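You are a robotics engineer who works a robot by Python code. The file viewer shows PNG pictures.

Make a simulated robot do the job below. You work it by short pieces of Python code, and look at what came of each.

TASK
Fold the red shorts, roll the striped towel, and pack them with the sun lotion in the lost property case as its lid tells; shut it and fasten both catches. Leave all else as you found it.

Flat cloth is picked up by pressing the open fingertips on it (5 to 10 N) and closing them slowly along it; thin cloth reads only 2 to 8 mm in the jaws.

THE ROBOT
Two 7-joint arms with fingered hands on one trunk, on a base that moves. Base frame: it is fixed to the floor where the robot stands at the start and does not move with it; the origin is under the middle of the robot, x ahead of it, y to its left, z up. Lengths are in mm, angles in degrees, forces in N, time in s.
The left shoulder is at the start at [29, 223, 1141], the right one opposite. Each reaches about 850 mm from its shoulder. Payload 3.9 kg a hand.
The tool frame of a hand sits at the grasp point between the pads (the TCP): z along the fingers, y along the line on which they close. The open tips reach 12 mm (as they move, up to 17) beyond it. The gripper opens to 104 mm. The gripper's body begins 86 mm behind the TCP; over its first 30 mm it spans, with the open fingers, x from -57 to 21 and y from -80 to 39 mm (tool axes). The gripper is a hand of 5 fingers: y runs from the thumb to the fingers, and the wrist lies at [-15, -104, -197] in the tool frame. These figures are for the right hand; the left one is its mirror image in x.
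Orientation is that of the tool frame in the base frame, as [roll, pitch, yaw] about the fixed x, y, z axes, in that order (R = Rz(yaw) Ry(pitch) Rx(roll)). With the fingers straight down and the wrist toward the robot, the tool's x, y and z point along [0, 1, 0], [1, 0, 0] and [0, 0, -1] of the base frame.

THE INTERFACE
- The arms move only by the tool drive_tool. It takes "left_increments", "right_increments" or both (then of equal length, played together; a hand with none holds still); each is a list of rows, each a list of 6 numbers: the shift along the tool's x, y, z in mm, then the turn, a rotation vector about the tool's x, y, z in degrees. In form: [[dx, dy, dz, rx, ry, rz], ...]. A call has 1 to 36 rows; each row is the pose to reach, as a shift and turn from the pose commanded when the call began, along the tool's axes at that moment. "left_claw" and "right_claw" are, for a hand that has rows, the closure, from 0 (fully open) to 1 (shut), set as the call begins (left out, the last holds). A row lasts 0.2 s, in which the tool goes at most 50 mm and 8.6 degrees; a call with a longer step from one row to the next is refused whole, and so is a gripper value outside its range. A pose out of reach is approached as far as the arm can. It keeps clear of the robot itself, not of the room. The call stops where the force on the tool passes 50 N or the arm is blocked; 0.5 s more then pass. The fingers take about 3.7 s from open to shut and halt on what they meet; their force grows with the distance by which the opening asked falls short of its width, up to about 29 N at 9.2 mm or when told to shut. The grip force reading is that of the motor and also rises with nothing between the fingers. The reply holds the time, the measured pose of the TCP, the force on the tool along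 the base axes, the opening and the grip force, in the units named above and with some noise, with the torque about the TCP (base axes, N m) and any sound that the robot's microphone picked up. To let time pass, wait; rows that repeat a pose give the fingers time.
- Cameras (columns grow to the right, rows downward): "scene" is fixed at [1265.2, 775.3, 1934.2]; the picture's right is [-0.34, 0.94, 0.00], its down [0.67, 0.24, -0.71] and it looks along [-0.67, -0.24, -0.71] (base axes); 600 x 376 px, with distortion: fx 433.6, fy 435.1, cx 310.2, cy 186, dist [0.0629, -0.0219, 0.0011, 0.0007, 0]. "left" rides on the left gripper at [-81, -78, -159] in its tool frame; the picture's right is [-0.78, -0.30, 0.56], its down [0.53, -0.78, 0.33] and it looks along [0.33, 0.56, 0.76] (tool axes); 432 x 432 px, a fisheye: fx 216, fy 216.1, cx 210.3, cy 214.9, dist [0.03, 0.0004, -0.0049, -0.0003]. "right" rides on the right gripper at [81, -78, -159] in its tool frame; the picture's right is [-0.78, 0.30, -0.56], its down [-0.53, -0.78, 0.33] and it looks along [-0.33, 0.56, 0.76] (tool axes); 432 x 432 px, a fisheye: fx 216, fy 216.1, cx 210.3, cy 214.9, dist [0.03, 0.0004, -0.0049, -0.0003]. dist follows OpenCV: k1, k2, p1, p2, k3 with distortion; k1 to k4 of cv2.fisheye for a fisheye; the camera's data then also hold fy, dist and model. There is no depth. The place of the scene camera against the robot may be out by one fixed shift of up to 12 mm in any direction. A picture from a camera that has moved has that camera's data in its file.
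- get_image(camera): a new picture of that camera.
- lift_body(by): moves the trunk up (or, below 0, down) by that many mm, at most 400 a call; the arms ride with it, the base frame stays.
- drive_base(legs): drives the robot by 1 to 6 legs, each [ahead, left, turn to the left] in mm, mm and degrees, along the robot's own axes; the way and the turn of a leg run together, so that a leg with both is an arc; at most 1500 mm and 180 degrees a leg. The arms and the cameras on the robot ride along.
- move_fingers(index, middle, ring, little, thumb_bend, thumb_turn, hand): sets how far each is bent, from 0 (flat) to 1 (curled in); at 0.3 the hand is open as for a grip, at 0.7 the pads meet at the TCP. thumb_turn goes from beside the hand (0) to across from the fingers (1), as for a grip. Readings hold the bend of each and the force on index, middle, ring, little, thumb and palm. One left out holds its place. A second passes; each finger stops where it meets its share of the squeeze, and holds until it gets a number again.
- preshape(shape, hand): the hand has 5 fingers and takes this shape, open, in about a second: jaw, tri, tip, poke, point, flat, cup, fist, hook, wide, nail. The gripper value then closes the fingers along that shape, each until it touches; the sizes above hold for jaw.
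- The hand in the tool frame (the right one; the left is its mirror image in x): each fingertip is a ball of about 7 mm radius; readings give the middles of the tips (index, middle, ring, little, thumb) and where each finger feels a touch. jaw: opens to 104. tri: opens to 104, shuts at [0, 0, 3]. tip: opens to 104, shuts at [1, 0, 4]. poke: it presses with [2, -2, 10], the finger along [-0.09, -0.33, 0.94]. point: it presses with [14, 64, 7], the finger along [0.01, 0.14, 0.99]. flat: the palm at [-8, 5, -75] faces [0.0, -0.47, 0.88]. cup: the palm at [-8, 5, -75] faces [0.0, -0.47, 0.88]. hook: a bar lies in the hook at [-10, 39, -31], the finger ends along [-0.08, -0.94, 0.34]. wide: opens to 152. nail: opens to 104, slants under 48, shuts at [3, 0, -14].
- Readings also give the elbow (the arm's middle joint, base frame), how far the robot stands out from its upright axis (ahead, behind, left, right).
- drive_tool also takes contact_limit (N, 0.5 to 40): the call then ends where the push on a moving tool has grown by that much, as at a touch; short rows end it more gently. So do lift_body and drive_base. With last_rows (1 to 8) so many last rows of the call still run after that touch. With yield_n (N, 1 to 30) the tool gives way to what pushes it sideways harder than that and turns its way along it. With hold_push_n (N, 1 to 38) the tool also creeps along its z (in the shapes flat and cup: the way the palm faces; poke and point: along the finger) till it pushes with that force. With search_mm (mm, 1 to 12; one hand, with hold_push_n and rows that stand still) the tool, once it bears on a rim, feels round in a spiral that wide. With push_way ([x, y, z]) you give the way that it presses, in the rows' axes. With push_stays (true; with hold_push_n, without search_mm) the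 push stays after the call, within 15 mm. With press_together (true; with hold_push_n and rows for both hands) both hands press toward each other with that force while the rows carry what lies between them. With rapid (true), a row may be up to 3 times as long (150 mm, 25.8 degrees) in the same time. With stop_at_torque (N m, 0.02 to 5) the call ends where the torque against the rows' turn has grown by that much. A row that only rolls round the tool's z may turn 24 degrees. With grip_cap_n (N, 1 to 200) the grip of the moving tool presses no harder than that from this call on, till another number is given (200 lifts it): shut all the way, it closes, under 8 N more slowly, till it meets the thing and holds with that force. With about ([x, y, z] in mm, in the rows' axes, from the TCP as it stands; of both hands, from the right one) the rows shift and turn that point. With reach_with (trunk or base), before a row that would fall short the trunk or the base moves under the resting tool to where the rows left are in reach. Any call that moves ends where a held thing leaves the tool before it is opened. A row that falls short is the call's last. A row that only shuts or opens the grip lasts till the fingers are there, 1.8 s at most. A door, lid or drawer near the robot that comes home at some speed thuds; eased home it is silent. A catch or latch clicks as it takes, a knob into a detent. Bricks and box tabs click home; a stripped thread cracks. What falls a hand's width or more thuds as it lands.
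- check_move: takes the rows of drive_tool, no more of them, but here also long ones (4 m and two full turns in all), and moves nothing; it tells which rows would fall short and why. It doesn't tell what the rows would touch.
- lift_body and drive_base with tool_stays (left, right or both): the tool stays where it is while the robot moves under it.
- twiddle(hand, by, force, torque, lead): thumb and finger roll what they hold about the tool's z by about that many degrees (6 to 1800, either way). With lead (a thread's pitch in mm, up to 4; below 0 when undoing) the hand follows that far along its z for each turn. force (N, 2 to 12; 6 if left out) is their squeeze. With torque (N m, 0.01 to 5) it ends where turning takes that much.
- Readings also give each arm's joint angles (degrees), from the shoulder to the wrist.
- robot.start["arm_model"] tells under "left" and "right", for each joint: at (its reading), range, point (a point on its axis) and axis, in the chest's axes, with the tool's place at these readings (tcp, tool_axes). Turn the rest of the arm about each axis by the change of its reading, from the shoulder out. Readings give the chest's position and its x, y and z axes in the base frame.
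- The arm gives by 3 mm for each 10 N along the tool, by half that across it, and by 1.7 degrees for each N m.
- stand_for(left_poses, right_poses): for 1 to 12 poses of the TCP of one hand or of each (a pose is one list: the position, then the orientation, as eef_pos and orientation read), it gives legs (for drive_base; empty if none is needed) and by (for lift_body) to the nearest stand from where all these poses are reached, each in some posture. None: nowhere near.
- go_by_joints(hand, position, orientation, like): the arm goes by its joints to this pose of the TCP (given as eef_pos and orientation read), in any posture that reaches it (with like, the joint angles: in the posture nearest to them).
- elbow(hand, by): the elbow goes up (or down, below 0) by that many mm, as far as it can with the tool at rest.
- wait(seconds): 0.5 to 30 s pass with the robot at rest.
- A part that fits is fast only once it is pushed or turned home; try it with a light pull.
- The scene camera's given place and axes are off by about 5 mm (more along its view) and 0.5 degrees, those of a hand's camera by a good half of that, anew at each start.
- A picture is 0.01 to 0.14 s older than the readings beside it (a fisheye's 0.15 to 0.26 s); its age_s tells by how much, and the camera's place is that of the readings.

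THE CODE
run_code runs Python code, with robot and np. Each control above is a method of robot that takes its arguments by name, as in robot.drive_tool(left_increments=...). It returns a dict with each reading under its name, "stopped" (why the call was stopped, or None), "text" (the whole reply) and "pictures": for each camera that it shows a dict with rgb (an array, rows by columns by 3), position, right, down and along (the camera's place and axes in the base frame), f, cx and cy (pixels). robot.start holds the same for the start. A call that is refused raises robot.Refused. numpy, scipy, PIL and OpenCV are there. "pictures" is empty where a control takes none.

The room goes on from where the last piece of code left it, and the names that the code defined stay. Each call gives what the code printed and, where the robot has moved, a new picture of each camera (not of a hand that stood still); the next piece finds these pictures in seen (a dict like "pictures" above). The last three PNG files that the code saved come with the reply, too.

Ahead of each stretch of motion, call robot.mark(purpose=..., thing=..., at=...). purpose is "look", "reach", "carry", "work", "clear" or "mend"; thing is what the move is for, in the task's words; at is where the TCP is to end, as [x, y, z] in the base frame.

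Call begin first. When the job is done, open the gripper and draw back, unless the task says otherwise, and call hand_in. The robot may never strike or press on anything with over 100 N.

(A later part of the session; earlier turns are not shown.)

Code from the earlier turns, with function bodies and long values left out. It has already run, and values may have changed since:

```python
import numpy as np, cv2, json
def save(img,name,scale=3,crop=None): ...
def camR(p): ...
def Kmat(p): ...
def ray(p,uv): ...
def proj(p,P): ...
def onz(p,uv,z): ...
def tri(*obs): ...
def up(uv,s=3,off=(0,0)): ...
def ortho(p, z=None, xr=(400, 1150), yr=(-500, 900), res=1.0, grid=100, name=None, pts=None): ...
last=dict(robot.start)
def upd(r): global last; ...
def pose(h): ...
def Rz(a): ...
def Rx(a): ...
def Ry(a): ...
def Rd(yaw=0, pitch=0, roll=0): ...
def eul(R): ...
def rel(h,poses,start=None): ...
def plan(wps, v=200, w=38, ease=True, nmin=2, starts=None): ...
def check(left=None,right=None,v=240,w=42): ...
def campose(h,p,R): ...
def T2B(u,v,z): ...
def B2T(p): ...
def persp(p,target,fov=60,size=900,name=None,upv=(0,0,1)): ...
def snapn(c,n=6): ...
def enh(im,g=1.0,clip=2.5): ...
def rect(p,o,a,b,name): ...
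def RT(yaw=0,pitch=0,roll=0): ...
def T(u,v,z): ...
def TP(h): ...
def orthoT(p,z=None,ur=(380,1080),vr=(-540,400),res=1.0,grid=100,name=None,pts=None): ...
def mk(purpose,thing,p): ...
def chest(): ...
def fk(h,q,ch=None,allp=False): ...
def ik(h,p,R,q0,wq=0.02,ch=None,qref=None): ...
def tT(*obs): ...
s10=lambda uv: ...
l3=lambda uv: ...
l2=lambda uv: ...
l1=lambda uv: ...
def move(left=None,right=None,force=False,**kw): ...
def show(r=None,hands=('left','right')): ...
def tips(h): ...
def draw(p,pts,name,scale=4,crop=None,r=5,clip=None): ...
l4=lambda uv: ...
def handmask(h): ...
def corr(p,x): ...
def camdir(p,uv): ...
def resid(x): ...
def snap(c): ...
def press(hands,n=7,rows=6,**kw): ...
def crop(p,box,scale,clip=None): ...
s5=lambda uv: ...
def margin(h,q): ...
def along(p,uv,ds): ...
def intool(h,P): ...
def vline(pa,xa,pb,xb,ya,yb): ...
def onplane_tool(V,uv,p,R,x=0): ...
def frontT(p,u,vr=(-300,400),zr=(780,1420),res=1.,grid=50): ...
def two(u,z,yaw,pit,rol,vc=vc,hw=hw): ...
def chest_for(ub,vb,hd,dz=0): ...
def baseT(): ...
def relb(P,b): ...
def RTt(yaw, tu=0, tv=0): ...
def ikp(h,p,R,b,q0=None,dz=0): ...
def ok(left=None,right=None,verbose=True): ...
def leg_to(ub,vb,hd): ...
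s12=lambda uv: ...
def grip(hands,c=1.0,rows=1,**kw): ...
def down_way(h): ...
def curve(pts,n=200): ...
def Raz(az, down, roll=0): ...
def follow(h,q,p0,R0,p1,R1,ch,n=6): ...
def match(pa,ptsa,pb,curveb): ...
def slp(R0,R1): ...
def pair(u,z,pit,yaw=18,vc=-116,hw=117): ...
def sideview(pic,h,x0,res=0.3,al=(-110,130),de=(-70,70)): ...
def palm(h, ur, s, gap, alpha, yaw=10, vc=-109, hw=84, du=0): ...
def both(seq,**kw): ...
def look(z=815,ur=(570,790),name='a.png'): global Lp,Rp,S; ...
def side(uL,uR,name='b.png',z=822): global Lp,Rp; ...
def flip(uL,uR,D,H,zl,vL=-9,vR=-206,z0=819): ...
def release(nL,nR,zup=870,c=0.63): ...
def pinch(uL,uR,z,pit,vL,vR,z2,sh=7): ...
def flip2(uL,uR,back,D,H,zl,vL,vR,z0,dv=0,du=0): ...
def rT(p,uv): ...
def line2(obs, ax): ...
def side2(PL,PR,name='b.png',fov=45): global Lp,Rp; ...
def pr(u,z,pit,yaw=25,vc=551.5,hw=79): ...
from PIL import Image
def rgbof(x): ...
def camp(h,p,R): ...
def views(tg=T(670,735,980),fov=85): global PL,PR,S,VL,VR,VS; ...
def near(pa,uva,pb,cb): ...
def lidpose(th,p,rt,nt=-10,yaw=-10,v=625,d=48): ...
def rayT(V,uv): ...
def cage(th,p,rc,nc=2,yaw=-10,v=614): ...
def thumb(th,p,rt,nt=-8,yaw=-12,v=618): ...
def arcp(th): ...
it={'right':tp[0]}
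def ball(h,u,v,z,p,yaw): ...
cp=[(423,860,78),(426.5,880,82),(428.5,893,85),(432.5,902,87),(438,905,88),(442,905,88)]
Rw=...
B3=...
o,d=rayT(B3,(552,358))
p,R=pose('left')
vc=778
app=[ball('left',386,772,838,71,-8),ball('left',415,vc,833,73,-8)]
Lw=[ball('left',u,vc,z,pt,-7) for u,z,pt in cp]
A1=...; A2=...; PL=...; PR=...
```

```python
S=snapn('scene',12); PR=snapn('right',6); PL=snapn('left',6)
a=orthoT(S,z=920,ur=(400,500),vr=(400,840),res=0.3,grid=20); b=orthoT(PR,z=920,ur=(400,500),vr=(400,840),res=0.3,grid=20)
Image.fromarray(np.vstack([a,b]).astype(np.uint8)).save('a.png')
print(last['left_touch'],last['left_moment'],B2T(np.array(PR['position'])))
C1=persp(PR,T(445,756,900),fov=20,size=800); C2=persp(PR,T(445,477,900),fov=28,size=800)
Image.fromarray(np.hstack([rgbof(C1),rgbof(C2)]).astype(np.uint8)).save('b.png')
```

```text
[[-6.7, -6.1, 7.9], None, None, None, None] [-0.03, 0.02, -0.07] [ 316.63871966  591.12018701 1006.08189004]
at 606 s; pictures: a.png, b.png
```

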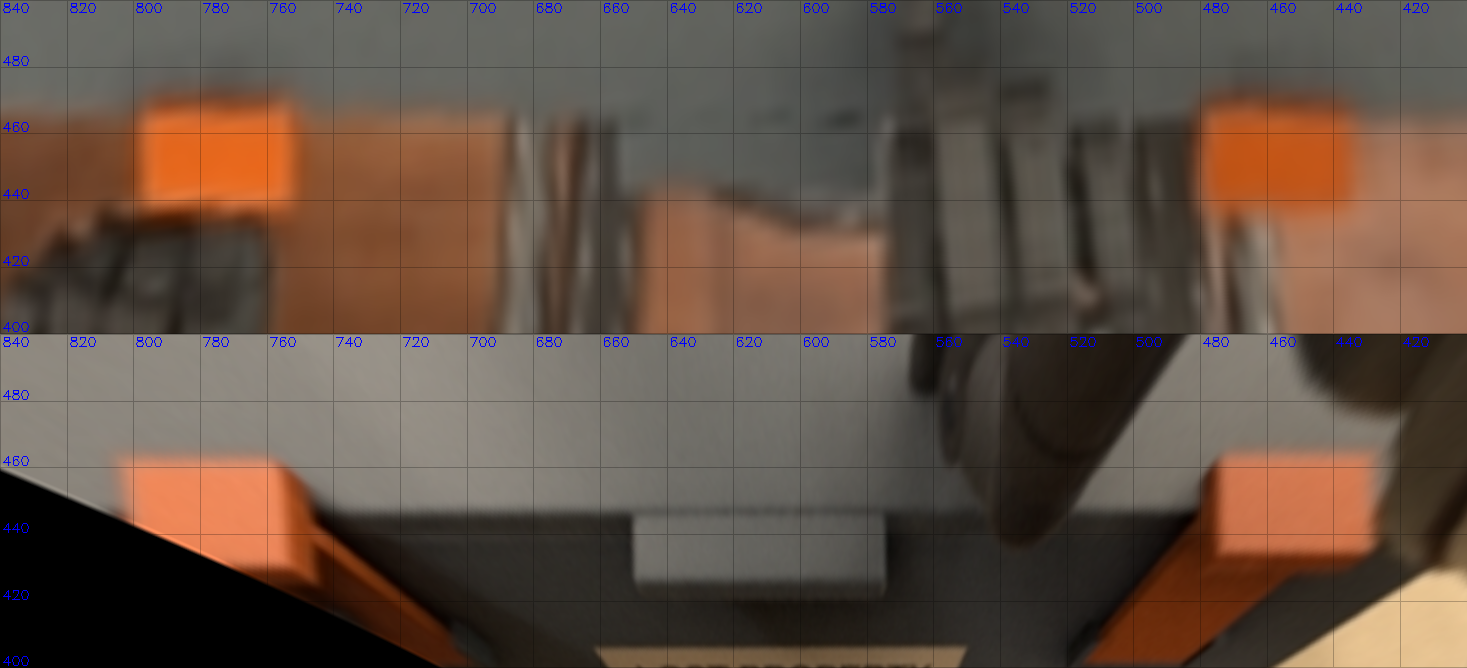

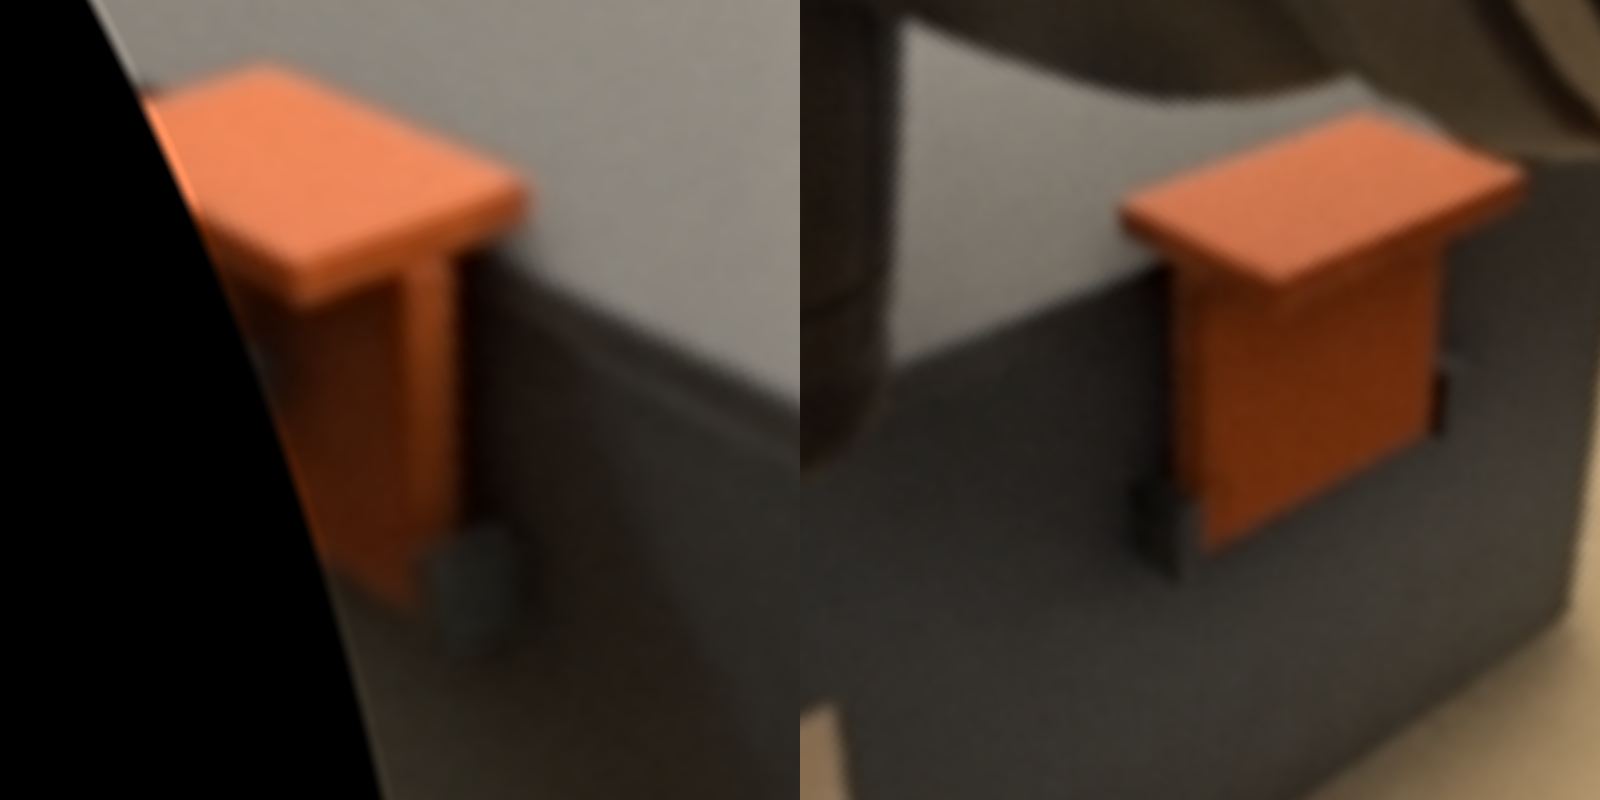

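```python
P1=ball('left',442,vc,911,93,-6); P2=ball('left',446,vc,913,95,-6)
mk('work','left catch',P2[0])
if ok(left=[P1,P2]):
    move(left=[P1,P2],v=10,w=8,contact_limit=10)
    show(None,('right',)); print(last['text'][-60:])
    for h in ('left','right'): print(np.array([B2T(t) for t in tips(h)]).round()[:1])
    PR=snapn('right',4); PL=snap('left')
    b=orthoT(PR,z=920,ur=(400,500),vr=(400,840),res=0.3,grid=20); Image.fromarray(b.astype(np.uint8)).save('a.png')
```

```text
2 rows: every row is in reach
t 608.6 stopped: stopped in row 10 (left hand): the force on the tool changed by as much as was asked; the commanded pose now lies on the row's line, as far along as the tool got | sound: 
  left T [442.5 781.6 903.6] F [-4.2, -0.1, -12.3] w 0.0 g 0.0 ff [13.6, 0.1, 0.1, 0.0, 0.0, 0.0] j [34.8, 44.9, -101.0, 94.6, -99.2, -101.6, 131.8] elb [ 189. 1029.  994.]
  >> ["left joints allow a turn about the tool's z of: [270.0, -60.0]", "stopped in row 10 (left hand): the force on the tool changed by as much as was asked; the commanded pose now lies on the row's line, as far along as the tool got"]
t 608.6 stopped: stopped in row 10 (left hand): the force on the tool changed by as much as was asked; the commanded pose now lies on the row's line, as far along as the tool got | sound: 
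  right T [494.  560.2 921.2] F [5.5, 5.2, 17.6] w 0.0 g 0.1 ff [17.5, 0.1, 0.0, 0.0, 0.0, 0.0] j [30.8, 30.9, -63.5, 123.5, -21.9, -65.5, 64.4] elb [205. 213. 953.]
  >> ["left joints allow a turn about the tool's z of: [270.0, -60.0]", "stopped in row 10 (left hand): the force on the tool changed by as much as was asked; the commanded pose now lies on the row's line, as far along as the tool got"]
ose now lies on the row's line, as far along as the tool got
[[447. 780. 908.]]
[[497. 563. 920.]]
at 609 s; pictures: scene, left, a.png
```

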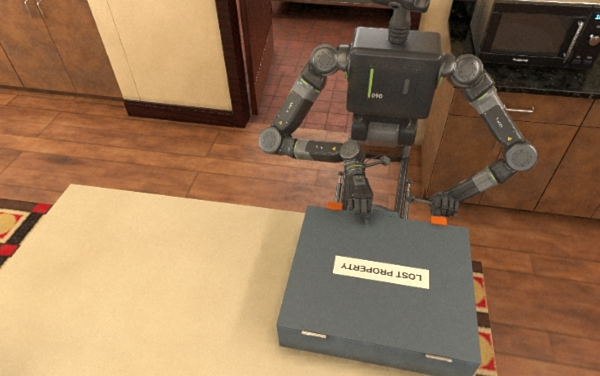

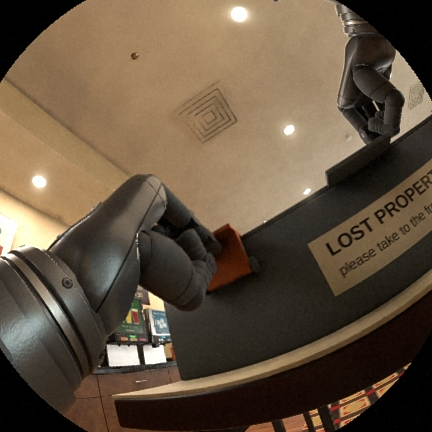

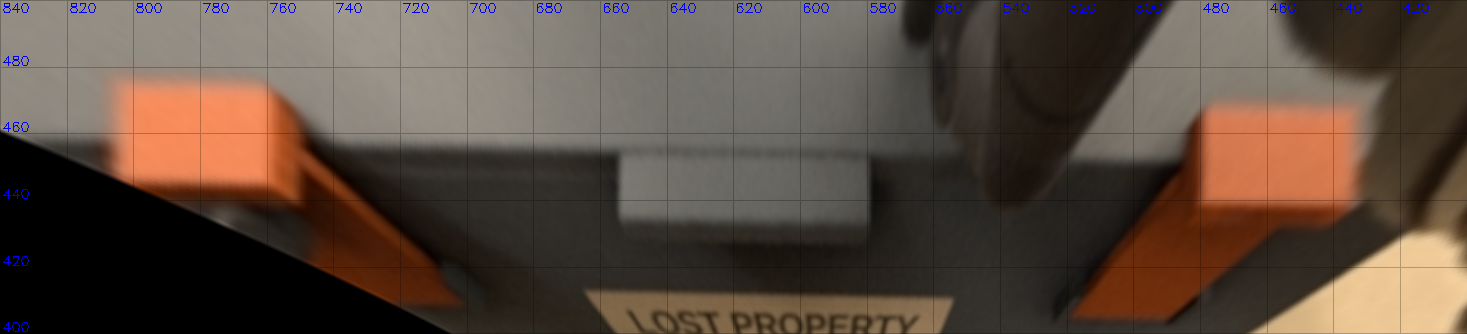

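```python
print(last['text'])
r=robot.get_image(camera='right'); print(r['text'][-500:])
```

```text
time_s: 608.6
left_eef_pos: [300.0, 846.6, 903.6]
left_orientation: [86.8, -0.2, 94.0]
left_contact_force: [-4.2, -0.1, -12.3]
left_moment: [-0.03, -0.15, 0.02]
left_gripper_width: 0.0
left_grasp_force: 0.0
left_shape: poke
left_bend: [0.67, 0.93, 0.95, 0.96, 1.0, 1.0]
left_finger forces: [13.6, 0.1, 0.1, 0.0, 0.0, 0.0]
left_fingertips: [[-0.9, 4.4, 5.1], [9.2, -4.3, -46.1], [24.3, -7.5, -55.7], [37.0, -9.3, -61.0], [-6.4, -3.1, -41.1]]
left_touch: [[-3.1, 12.2, 3.8], -, -, -, -]
left_joint angles: [34.8, 44.9, -101.0, 94.6, -99.2, -101.6, 131.8]
left_elbow: [7.0, 1046.0, 994.0]
right_eef_pos: [389.2, 637.5, 921.2]
right_orientation: [143.4, -0.1, 115.0]
right_contact_force: [5.5, 5.2, 17.6]
right_still pressing with: 18
right_moment: [0.11, -0.05, 0.05]
right_gripper_width: 0.0
right_grasp_force: 0.1
right_shape: poke
right_bend: [0.69, 0.93, 0.95, 0.96, 1.0, 1.0]
right_finger forces: [17.5, 0.1, 0.0, 0.0, 0.0, 0.0]
right_fingertips: [[2.2, 2.6, 3.3], [-8.6, -4.0, -47.0], [-25.0, -6.8, -55.3], [-37.6, -8.4, -62.1], [5.8, -3.1, -40.8]]
right_touch: [[2.6, 1.2, 6.8], -, -, -, -]
right_joint angles: [30.8, 30.9, -63.5, 123.5, -21.9, -65.5, 64.4]
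right_elbow: [165.0, 245.0, 953.0]
left joints allow a turn about the tool's z of: [270.0, -60.0]
trunk travel left (down, up): [-316.0, 76.0]
robot x, y, heading: [-67.1, 587.9, 10.0]
stands out: [480.0, 360.0, 520.0, 450.0]
chest position: [-88.4, 584.7, 1201.2]
chest axes: [[0.9849, 0.1717, -0.022], [-0.1718, 0.9851, -0.002], [0.0214, 0.0058, 0.9998]]
stopped in row 10 (left hand): the force on the tool changed by as much as was asked; the commanded pose now lies on the row's line, as far along as the tool got
taken
at 609 s; pictures: none, as the robot has not moved
```

```python
def cview():
    global PR
    PR=snapn('right',6)
    C1=persp(PR,T(455,759,900),fov=20,size=700); C2=persp(PR,T(452,480,900),fov=28,size=700)
    return np.hstack([rgbof(C1),rgbof(C2)]).astype(np.uint8), orthoT(PR,z=920,ur=(400,500),vr=(400,840),res=0.3,grid=20).astype(np.uint8)
c0,o0=cview()
P=ball('left',434,vc+2,900,95,-6); mk('work','left catch',P[0])
move(left=[P],v=20); show(None,('right',)); print(last['text'][-60:])
print(np.array([B2T(t) for t in tips('left')]).round()[:1])
c1,o1=cview()
Image.fromarray(np.vstack([c0,c1])).save('a.png'); Image.fromarray(np.vstack([o0,o1])).save('b.png')
```

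```text
t 610.2 stopped: None | sound: 
  left T [432.1 781.3 903.1] F [-0.9, 0.1, -5.1] w 0.0 g 0.0 ff [4.1, 0.0, 0.0, 0.1, 0.0, 0.0] j [30.0, 44.7, -95.6, 93.4, -103.8, -101.1, 132.4] elb [ 172. 1028.  983.]
  >> ["left joints allow a turn about the tool's z of: [280.0, -60.0]"]
t 610.2 stopped: None | sound: 
  right T [494.8 559.9 922.1] F [7.8, 5.0, 18.6] w 0.0 g 0.0 ff [18.4, 0.0, 0.0, 0.0, 0.0, 0.0] j [30.9, 30.8, -63.4, 123.5, -21.9, -65.6, 64.3] elb [205. 214. 953.]
  >> ["left joints allow a turn about the tool's z of: [280.0, -60.0]"]
0222], [-0.1722, 0.9851, -0.0015], [0.0216, 0.0053, 0.9998]]
[[436. 779. 911.]]
at 610 s; pictures: scene, left, a.png, b.png
```

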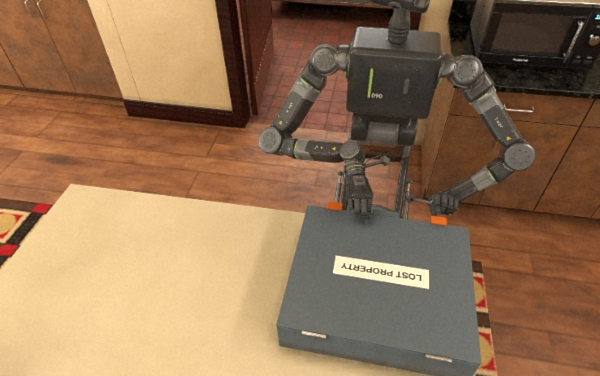

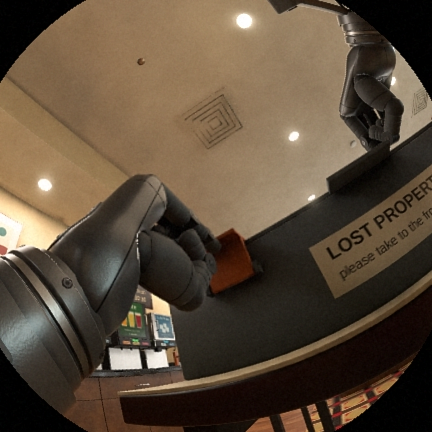

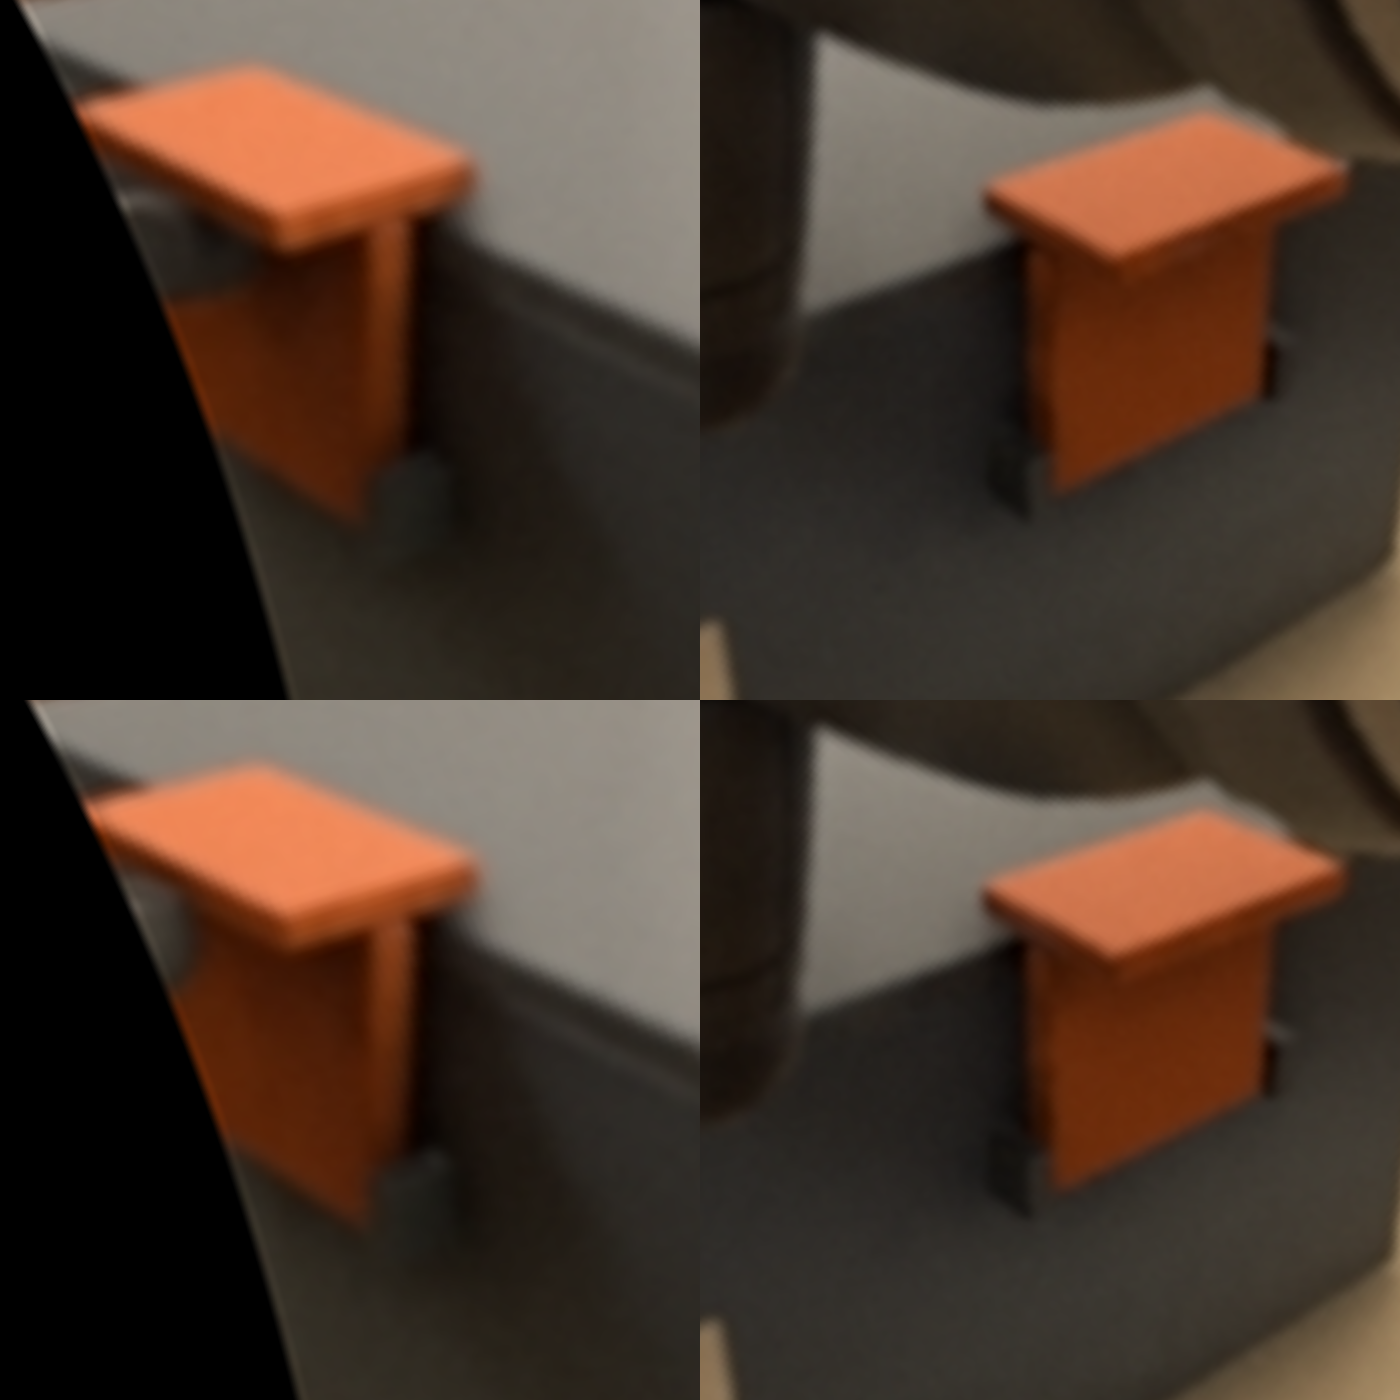

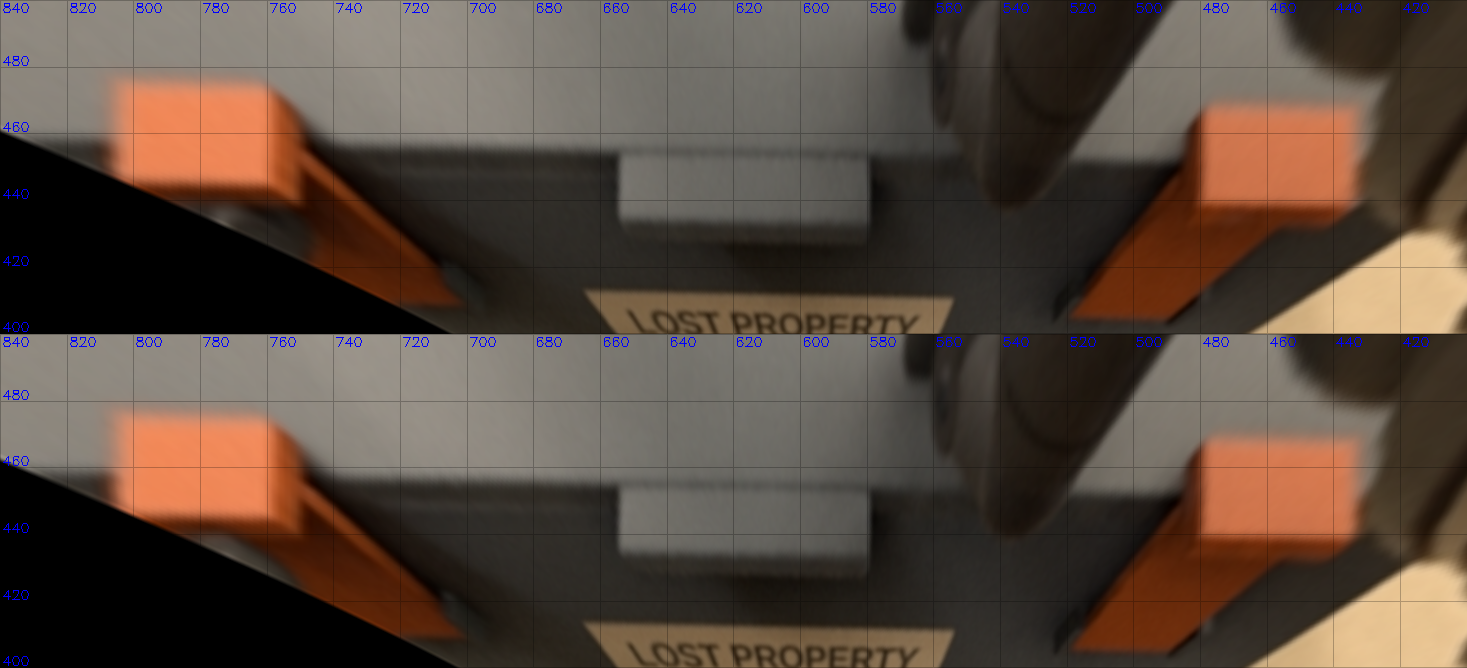

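```python
it['left']=np.array([-2.2,1.5,3.4])
w=[ball('left',424,vc+2,903,90,-6),ball('left',424,vc+2,930,78,-6),ball('left',443,vc+2,938,68,-6),ball('left',445,vc+2,933,66,-6)]
mk('work','left catch',w[-1][0])
if ok(left=w):
    move(left=w,v=70); print(last['text'][-40:])
    print(np.array([B2T(t) for t in tips('left')]).round()[:1])
    c0,o0=cview()
    P=ball('left',445,vc+2,921,66,-6)
    move(left=[P],v=5,ease=False,contact_limit=5); print(last['text'][-200:])
    print(np.array([B2T(t) for t in tips('left')]).round()[:1])
    c1,o1=cview()
    Image.fromarray(np.vstack([c0,c1])).save('a.png'); Image.fromarray(np.vstack([o0,o1])).save('b.png')
```

```text
4 rows: every row is in reach
t 612.3 stopped: None | sound: 
  left T [442.1 782.7 934.3] F [-0.3, -0.1, -0.5] w 0.0 g 0.0 ff [0.0, 0.0, 0.0, 0.1, 0.0, 0.0] j [34.4, 59.9, -92.6, 125.0, -75.6, -78.6, 115.9] elb [ 154. 1085. 1048.]
  >> ["left joints allow a turn about the tool's z of: [80.0, -180.0]"]
851, -0.0013], [0.0213, 0.0051, 0.9998]]
[[445. 780. 933.]]
t 615.7 stopped: stopped in row 14 (left hand): the force on the tool changed by as much as was asked; the commanded pose now lies on the row's line, as far along as the tool got | sound: 
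  left T [440.5 782.8 925.7] F [-0.7, -0.5, 3.5] w 0.0 g 0.0 ff [4.0, 0.0, 0.0, 0.1, 0.1, 0.0] j [33.3, 59.1, -92.7, 123.1, -77.3, -79.1, 117.4] elb [ 152. 1082. 1043.]
  >> ["left joints allow a turn about the tool's z of: [80.0, -180.0]", "stopped in row 14 (left hand): the force on the tool changed by as much as was asked; the commanded pose now lies on the row's line, as far along as the tool got"]
1, -0.0011], [0.0209, 0.0047, 0.9998]]
stopped in row 14 (left hand): the force on the tool changed by as much as was asked; the commanded pose now lies on the row's line, as far along as the tool got
[[445. 780. 927.]]
at 616 s; pictures: scene, left, a.png, b.png
```

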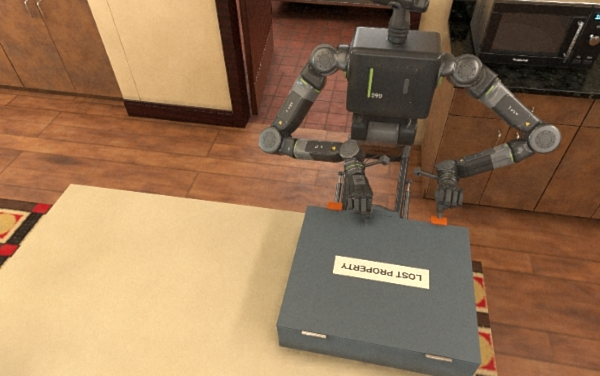

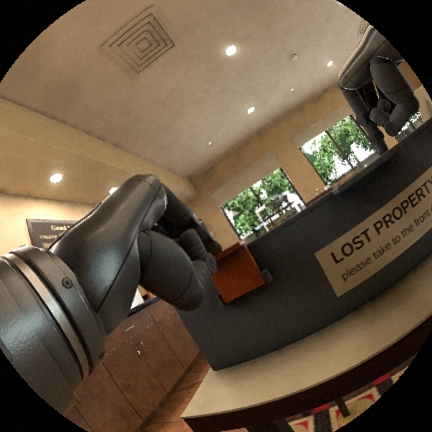

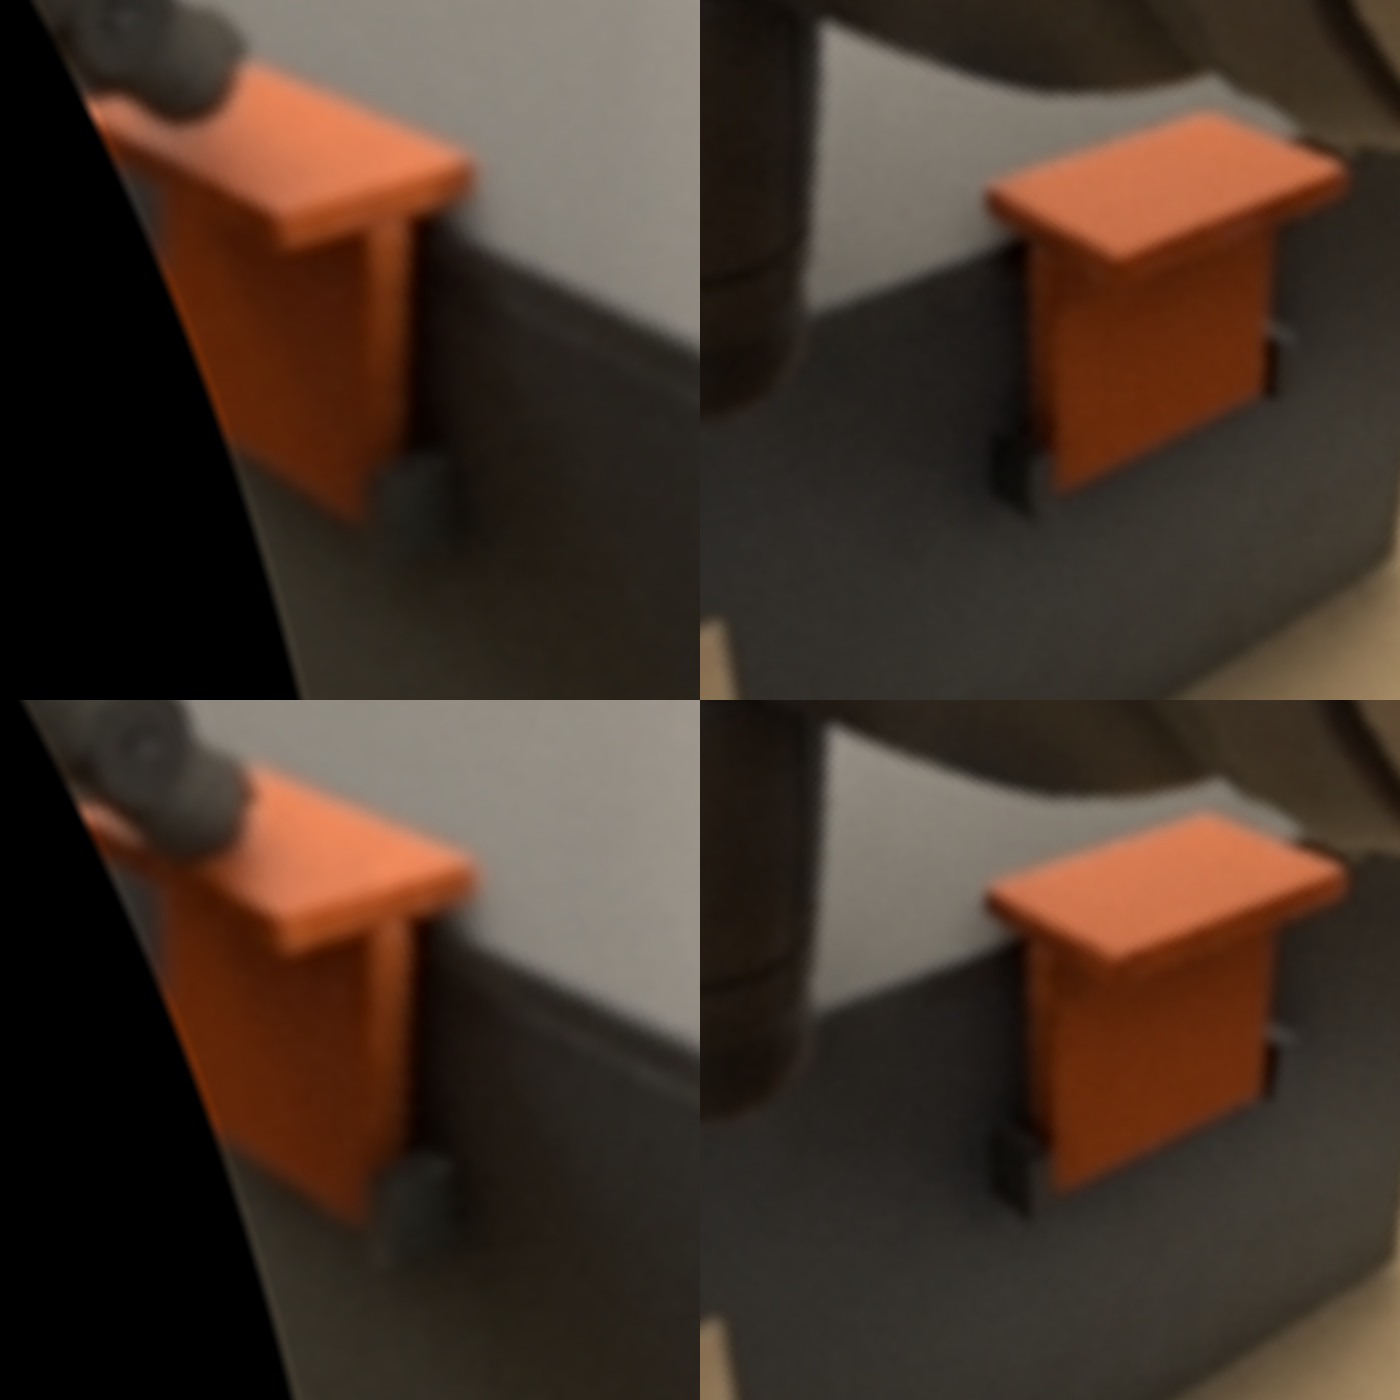

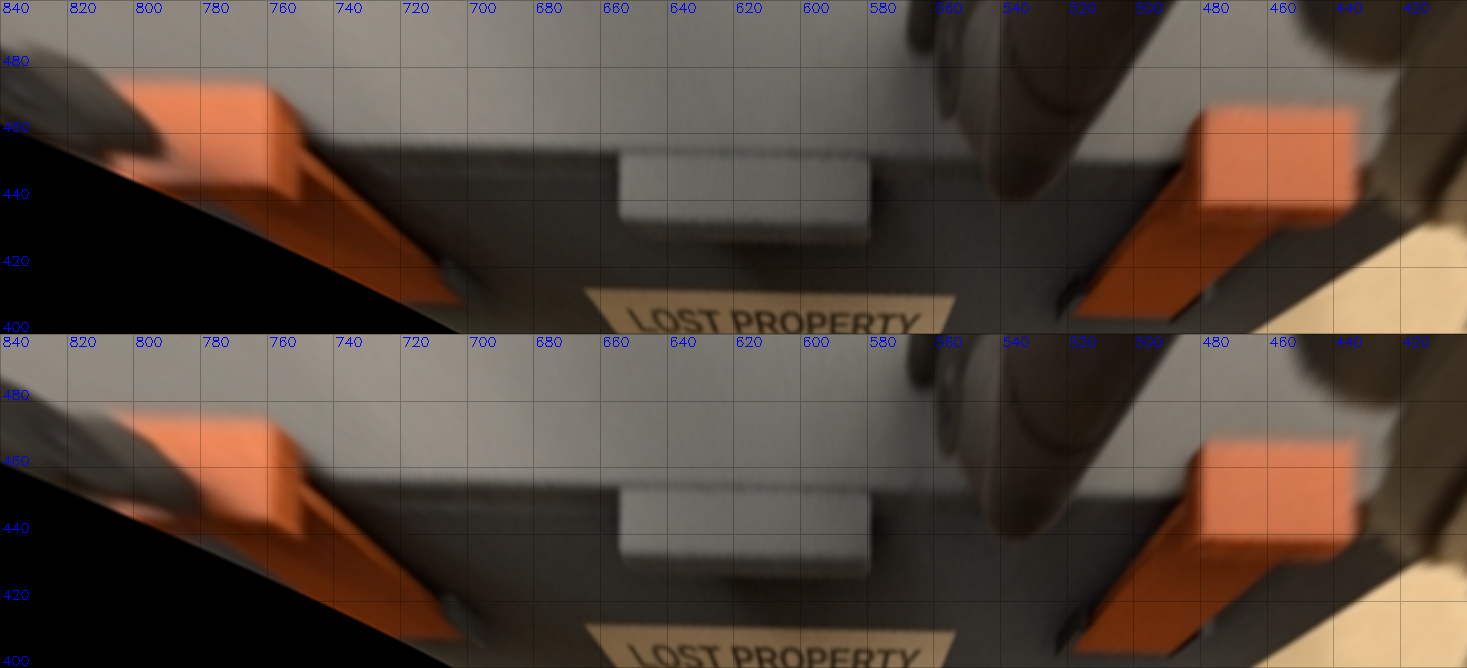

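```python
mk('clear','lost property case',T(360,880,985))
Lw=[(T(432,785,955),RT(-6,64)),(T(385,835,980),RT(-10,58)),(T(355,885,985),RT(-14,52))]
Rw=[(T(488,555,955),RT(15,36)),(T(420,450,985),RT(15,44)),(T(360,310,985),RT(14,52))]
if ok(left=Lw,right=Rw):
    move(left=Lw,right=Rw,v=160)
    for h in ('left','right'):
        r=robot.preshape(shape='jaw',hand=h); upd(r)
    show(r)
    S=snapn('scene',10); PL=snapn('left',4); PR=snapn('right',4)
    VS=persp(S,T(640,620,880),fov=34,size=900); Image.fromarray(rgbof(VS).astype(np.uint8)).save('a.png')
    A1=persp(PL,T(455,620,880),fov=75,size=800); A2=persp(PR,T(455,620,880),fov=75,size=800)
    Image.fromarray(np.hstack([rgbof(A1),rgbof(A2)]).astype(np.uint8)).save('b.png')
    a=orthoT(S,z=920,ur=(400,500),vr=(400,840),res=0.3,grid=20); Image.fromarray(a.astype(np.uint8)).save('c.png')
```

```text
7 rows: right hand would fall short: row 4, 5, 6, 7 (row 4: joint 4 at its end (1 is at the shoulder); short by 39.0 mm and 2.0 degrees; another posture of the arm reaches the last pose; with reach_with the robot looks for a place from which the rows are in reach)
at 616 s; pictures: scene
```

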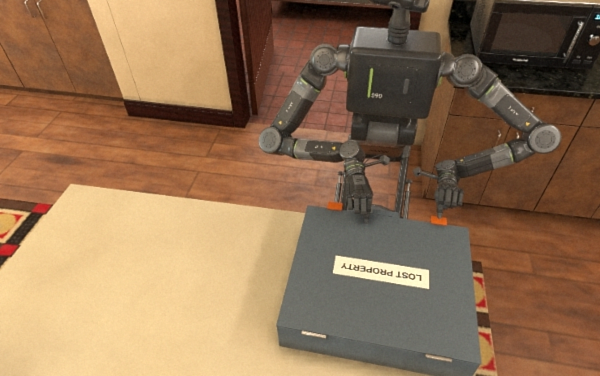

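```python
mk('clear','lost property case',T(360,860,990))
Lw=[(T(432,785,955),RT(-6,66)),(T(390,825,980),RT(-10,68)),(T(360,860,990),RT(-12,70))]
Rw=[(T(488,555,958),RT(15,40)),(T(430,470,985),RT(14,60)),(T(365,375,990),RT(12,72))]
if ok(left=Lw,right=Rw):
    move(left=Lw,right=Rw,v=160)
    for h in ('left','right'):
        r=robot.preshape(shape='jaw',hand=h); upd(r)
    show(r)
    S=snapn('scene',10); PL=snapn('left',4); PR=snapn('right',4)
    VS=persp(S,T(640,620,880),fov=34,size=900); Image.fromarray(rgbof(VS).astype(np.uint8)).save('a.png')
    A1=persp(PL,T(455,620,880),fov=75,size=800); A2=persp(PR,T(455,620,880),fov=75,size=800)
    Image.fromarray(np.hstack([rgbof(A1),rgbof(A2)]).astype(np.uint8)).save('b.png')
    a=orthoT(S,z=920,ur=(400,500),vr=(400,840),res=0.3,grid=20); Image.fromarray(a.astype(np.uint8)).save('c.png')
```

```text
6 rows: every row is in reach
t 619.0 stopped: None | sound: 
  left T [361.4 859.4 990.1] F [-0.2, -0.2, -0.5] w 0.0 g 0.1 ff [0.0, 0.1, 0.0, 0.1, 0.0, 0.0] j [28.5, 85.6, -95.8, 135.1, -93.5, -78.5, 134.5] elb [  73. 1137. 1160.]
  right T [363.7 373.6 983.8] F [-0.1, 0.1, -0.3] w 0.0 g 0.1 ff [0.1, 0.0, 0.1, 0.0, 0.0, 0.0] j [-4.9, 72.1, -59.3, 135.9, -95.5, -69.2, 123.2] elb [  51.   59. 1084.]
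  >> ["left joints allow a turn about the tool's z of: [130.0, -50.0]", "right joints allow a turn about the tool's z of: [60.0, -100.0]"]
t 621.0 stopped: None | sound: 
  left T [361.5 859.5 990. ] F [-0.2, -0.4, -0.5] w 96.0 g 0.0 ff [0.0, 0.0, 0.0, 0.1, 0.1, 0.0] j [28.5, 85.6, -95.8, 135.1, -93.5, -78.5, 134.5] elb [  73. 1137. 1160.]
  right T [363.7 373.6 983.8] F [0.1, 0.1, 0.0] w 95.1 g 0.0 ff [0.1, 0.0, 0.0, 0.0, 0.0, 0.0] j [-4.9, 72.1, -59.3, 135.9, -95.5, -69.2, 123.2] elb [  51.   59. 1084.]
at 628 s; pictures: scene, right, left, a.png, b.png, c.png
```

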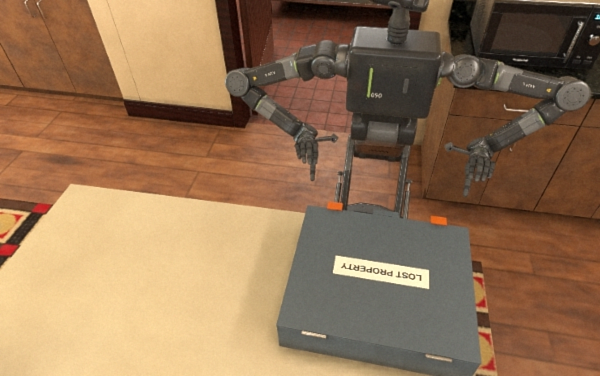

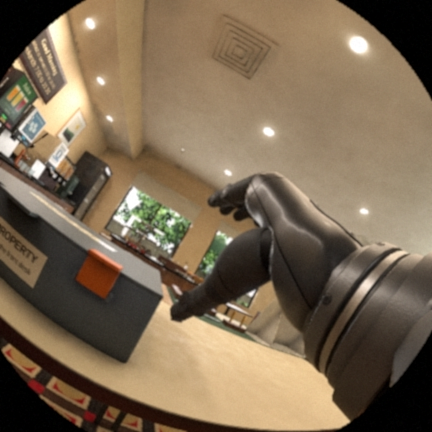

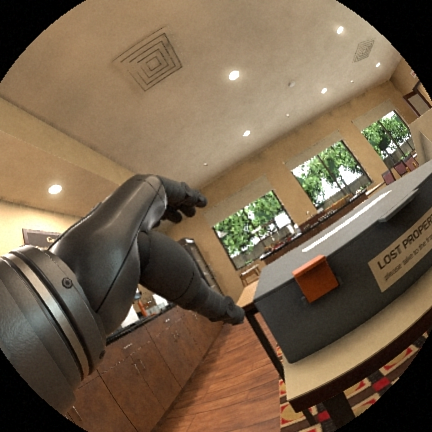

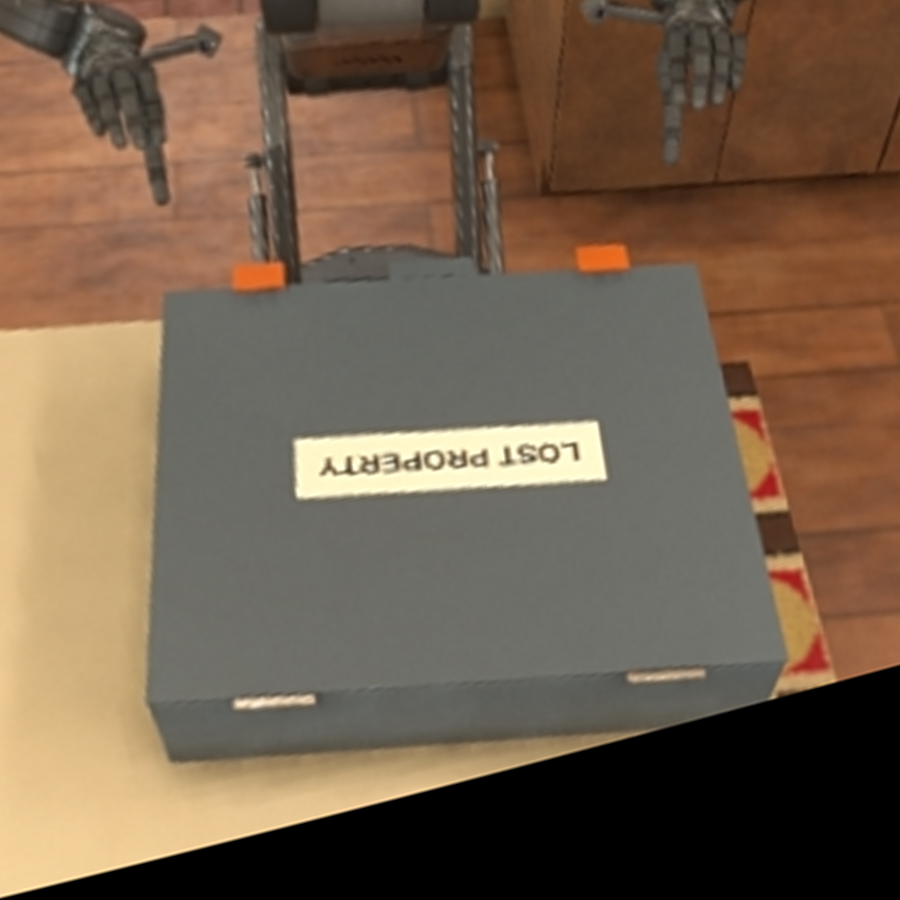

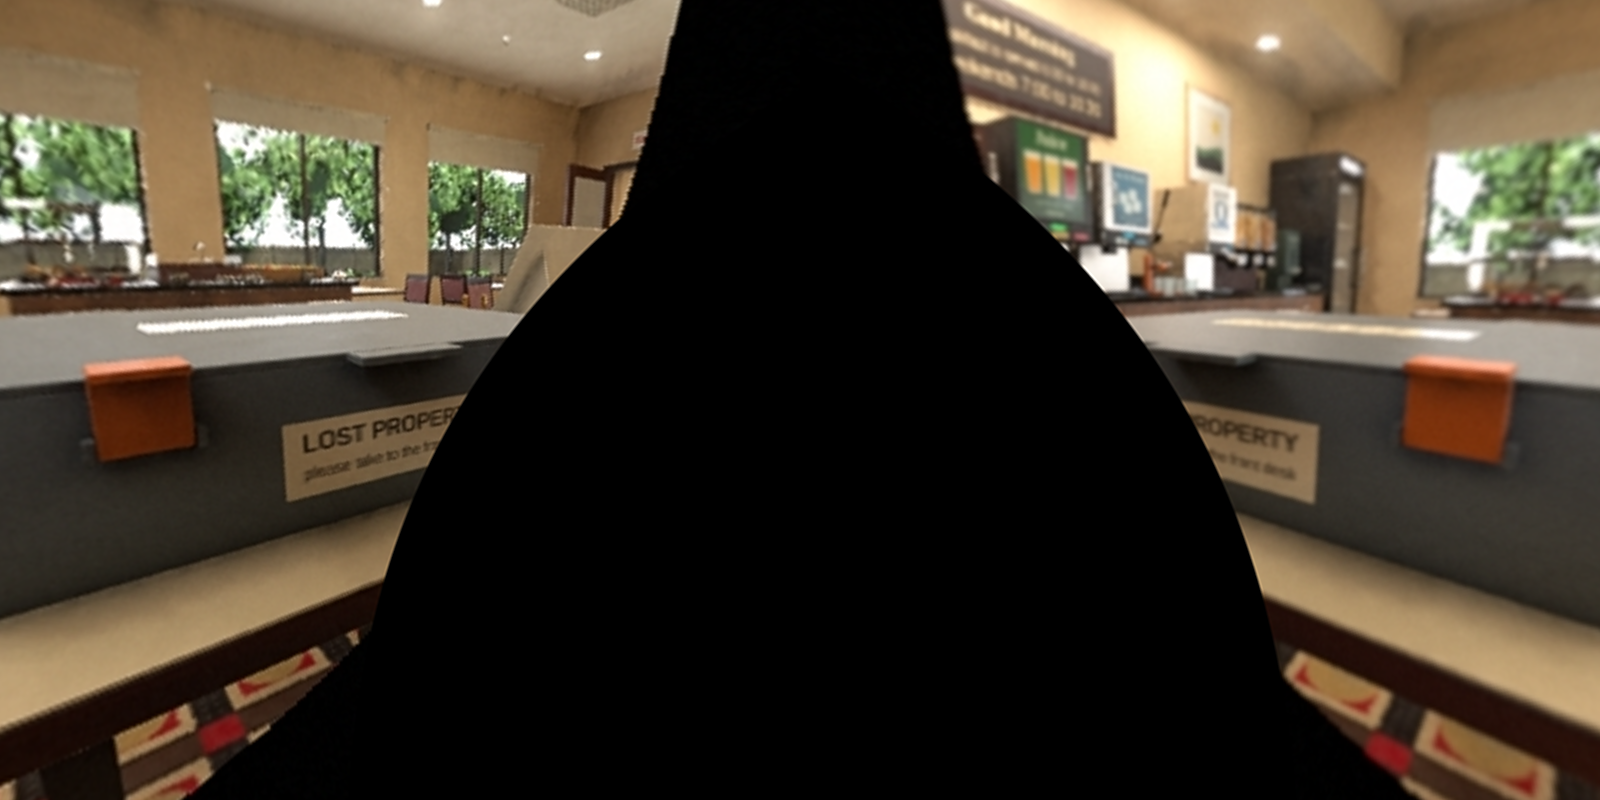

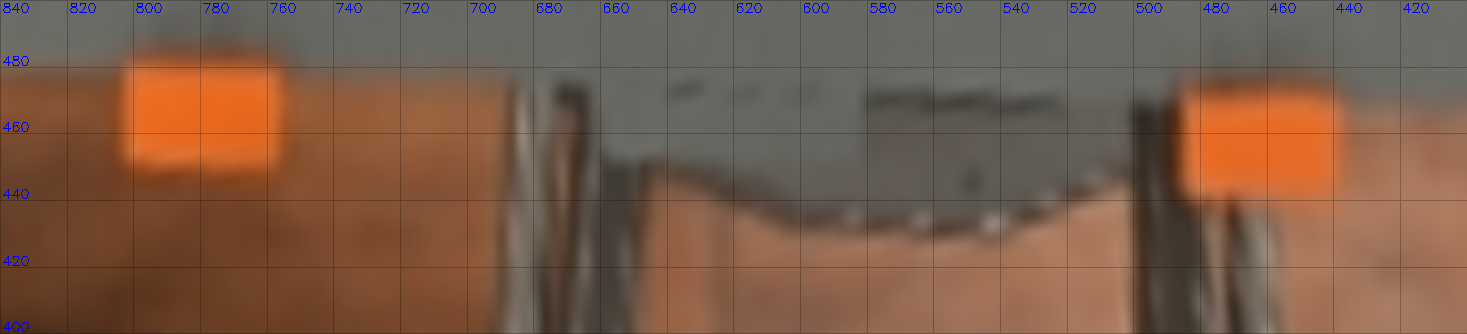

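Request:
hand_in()

```text
Handed in.
```

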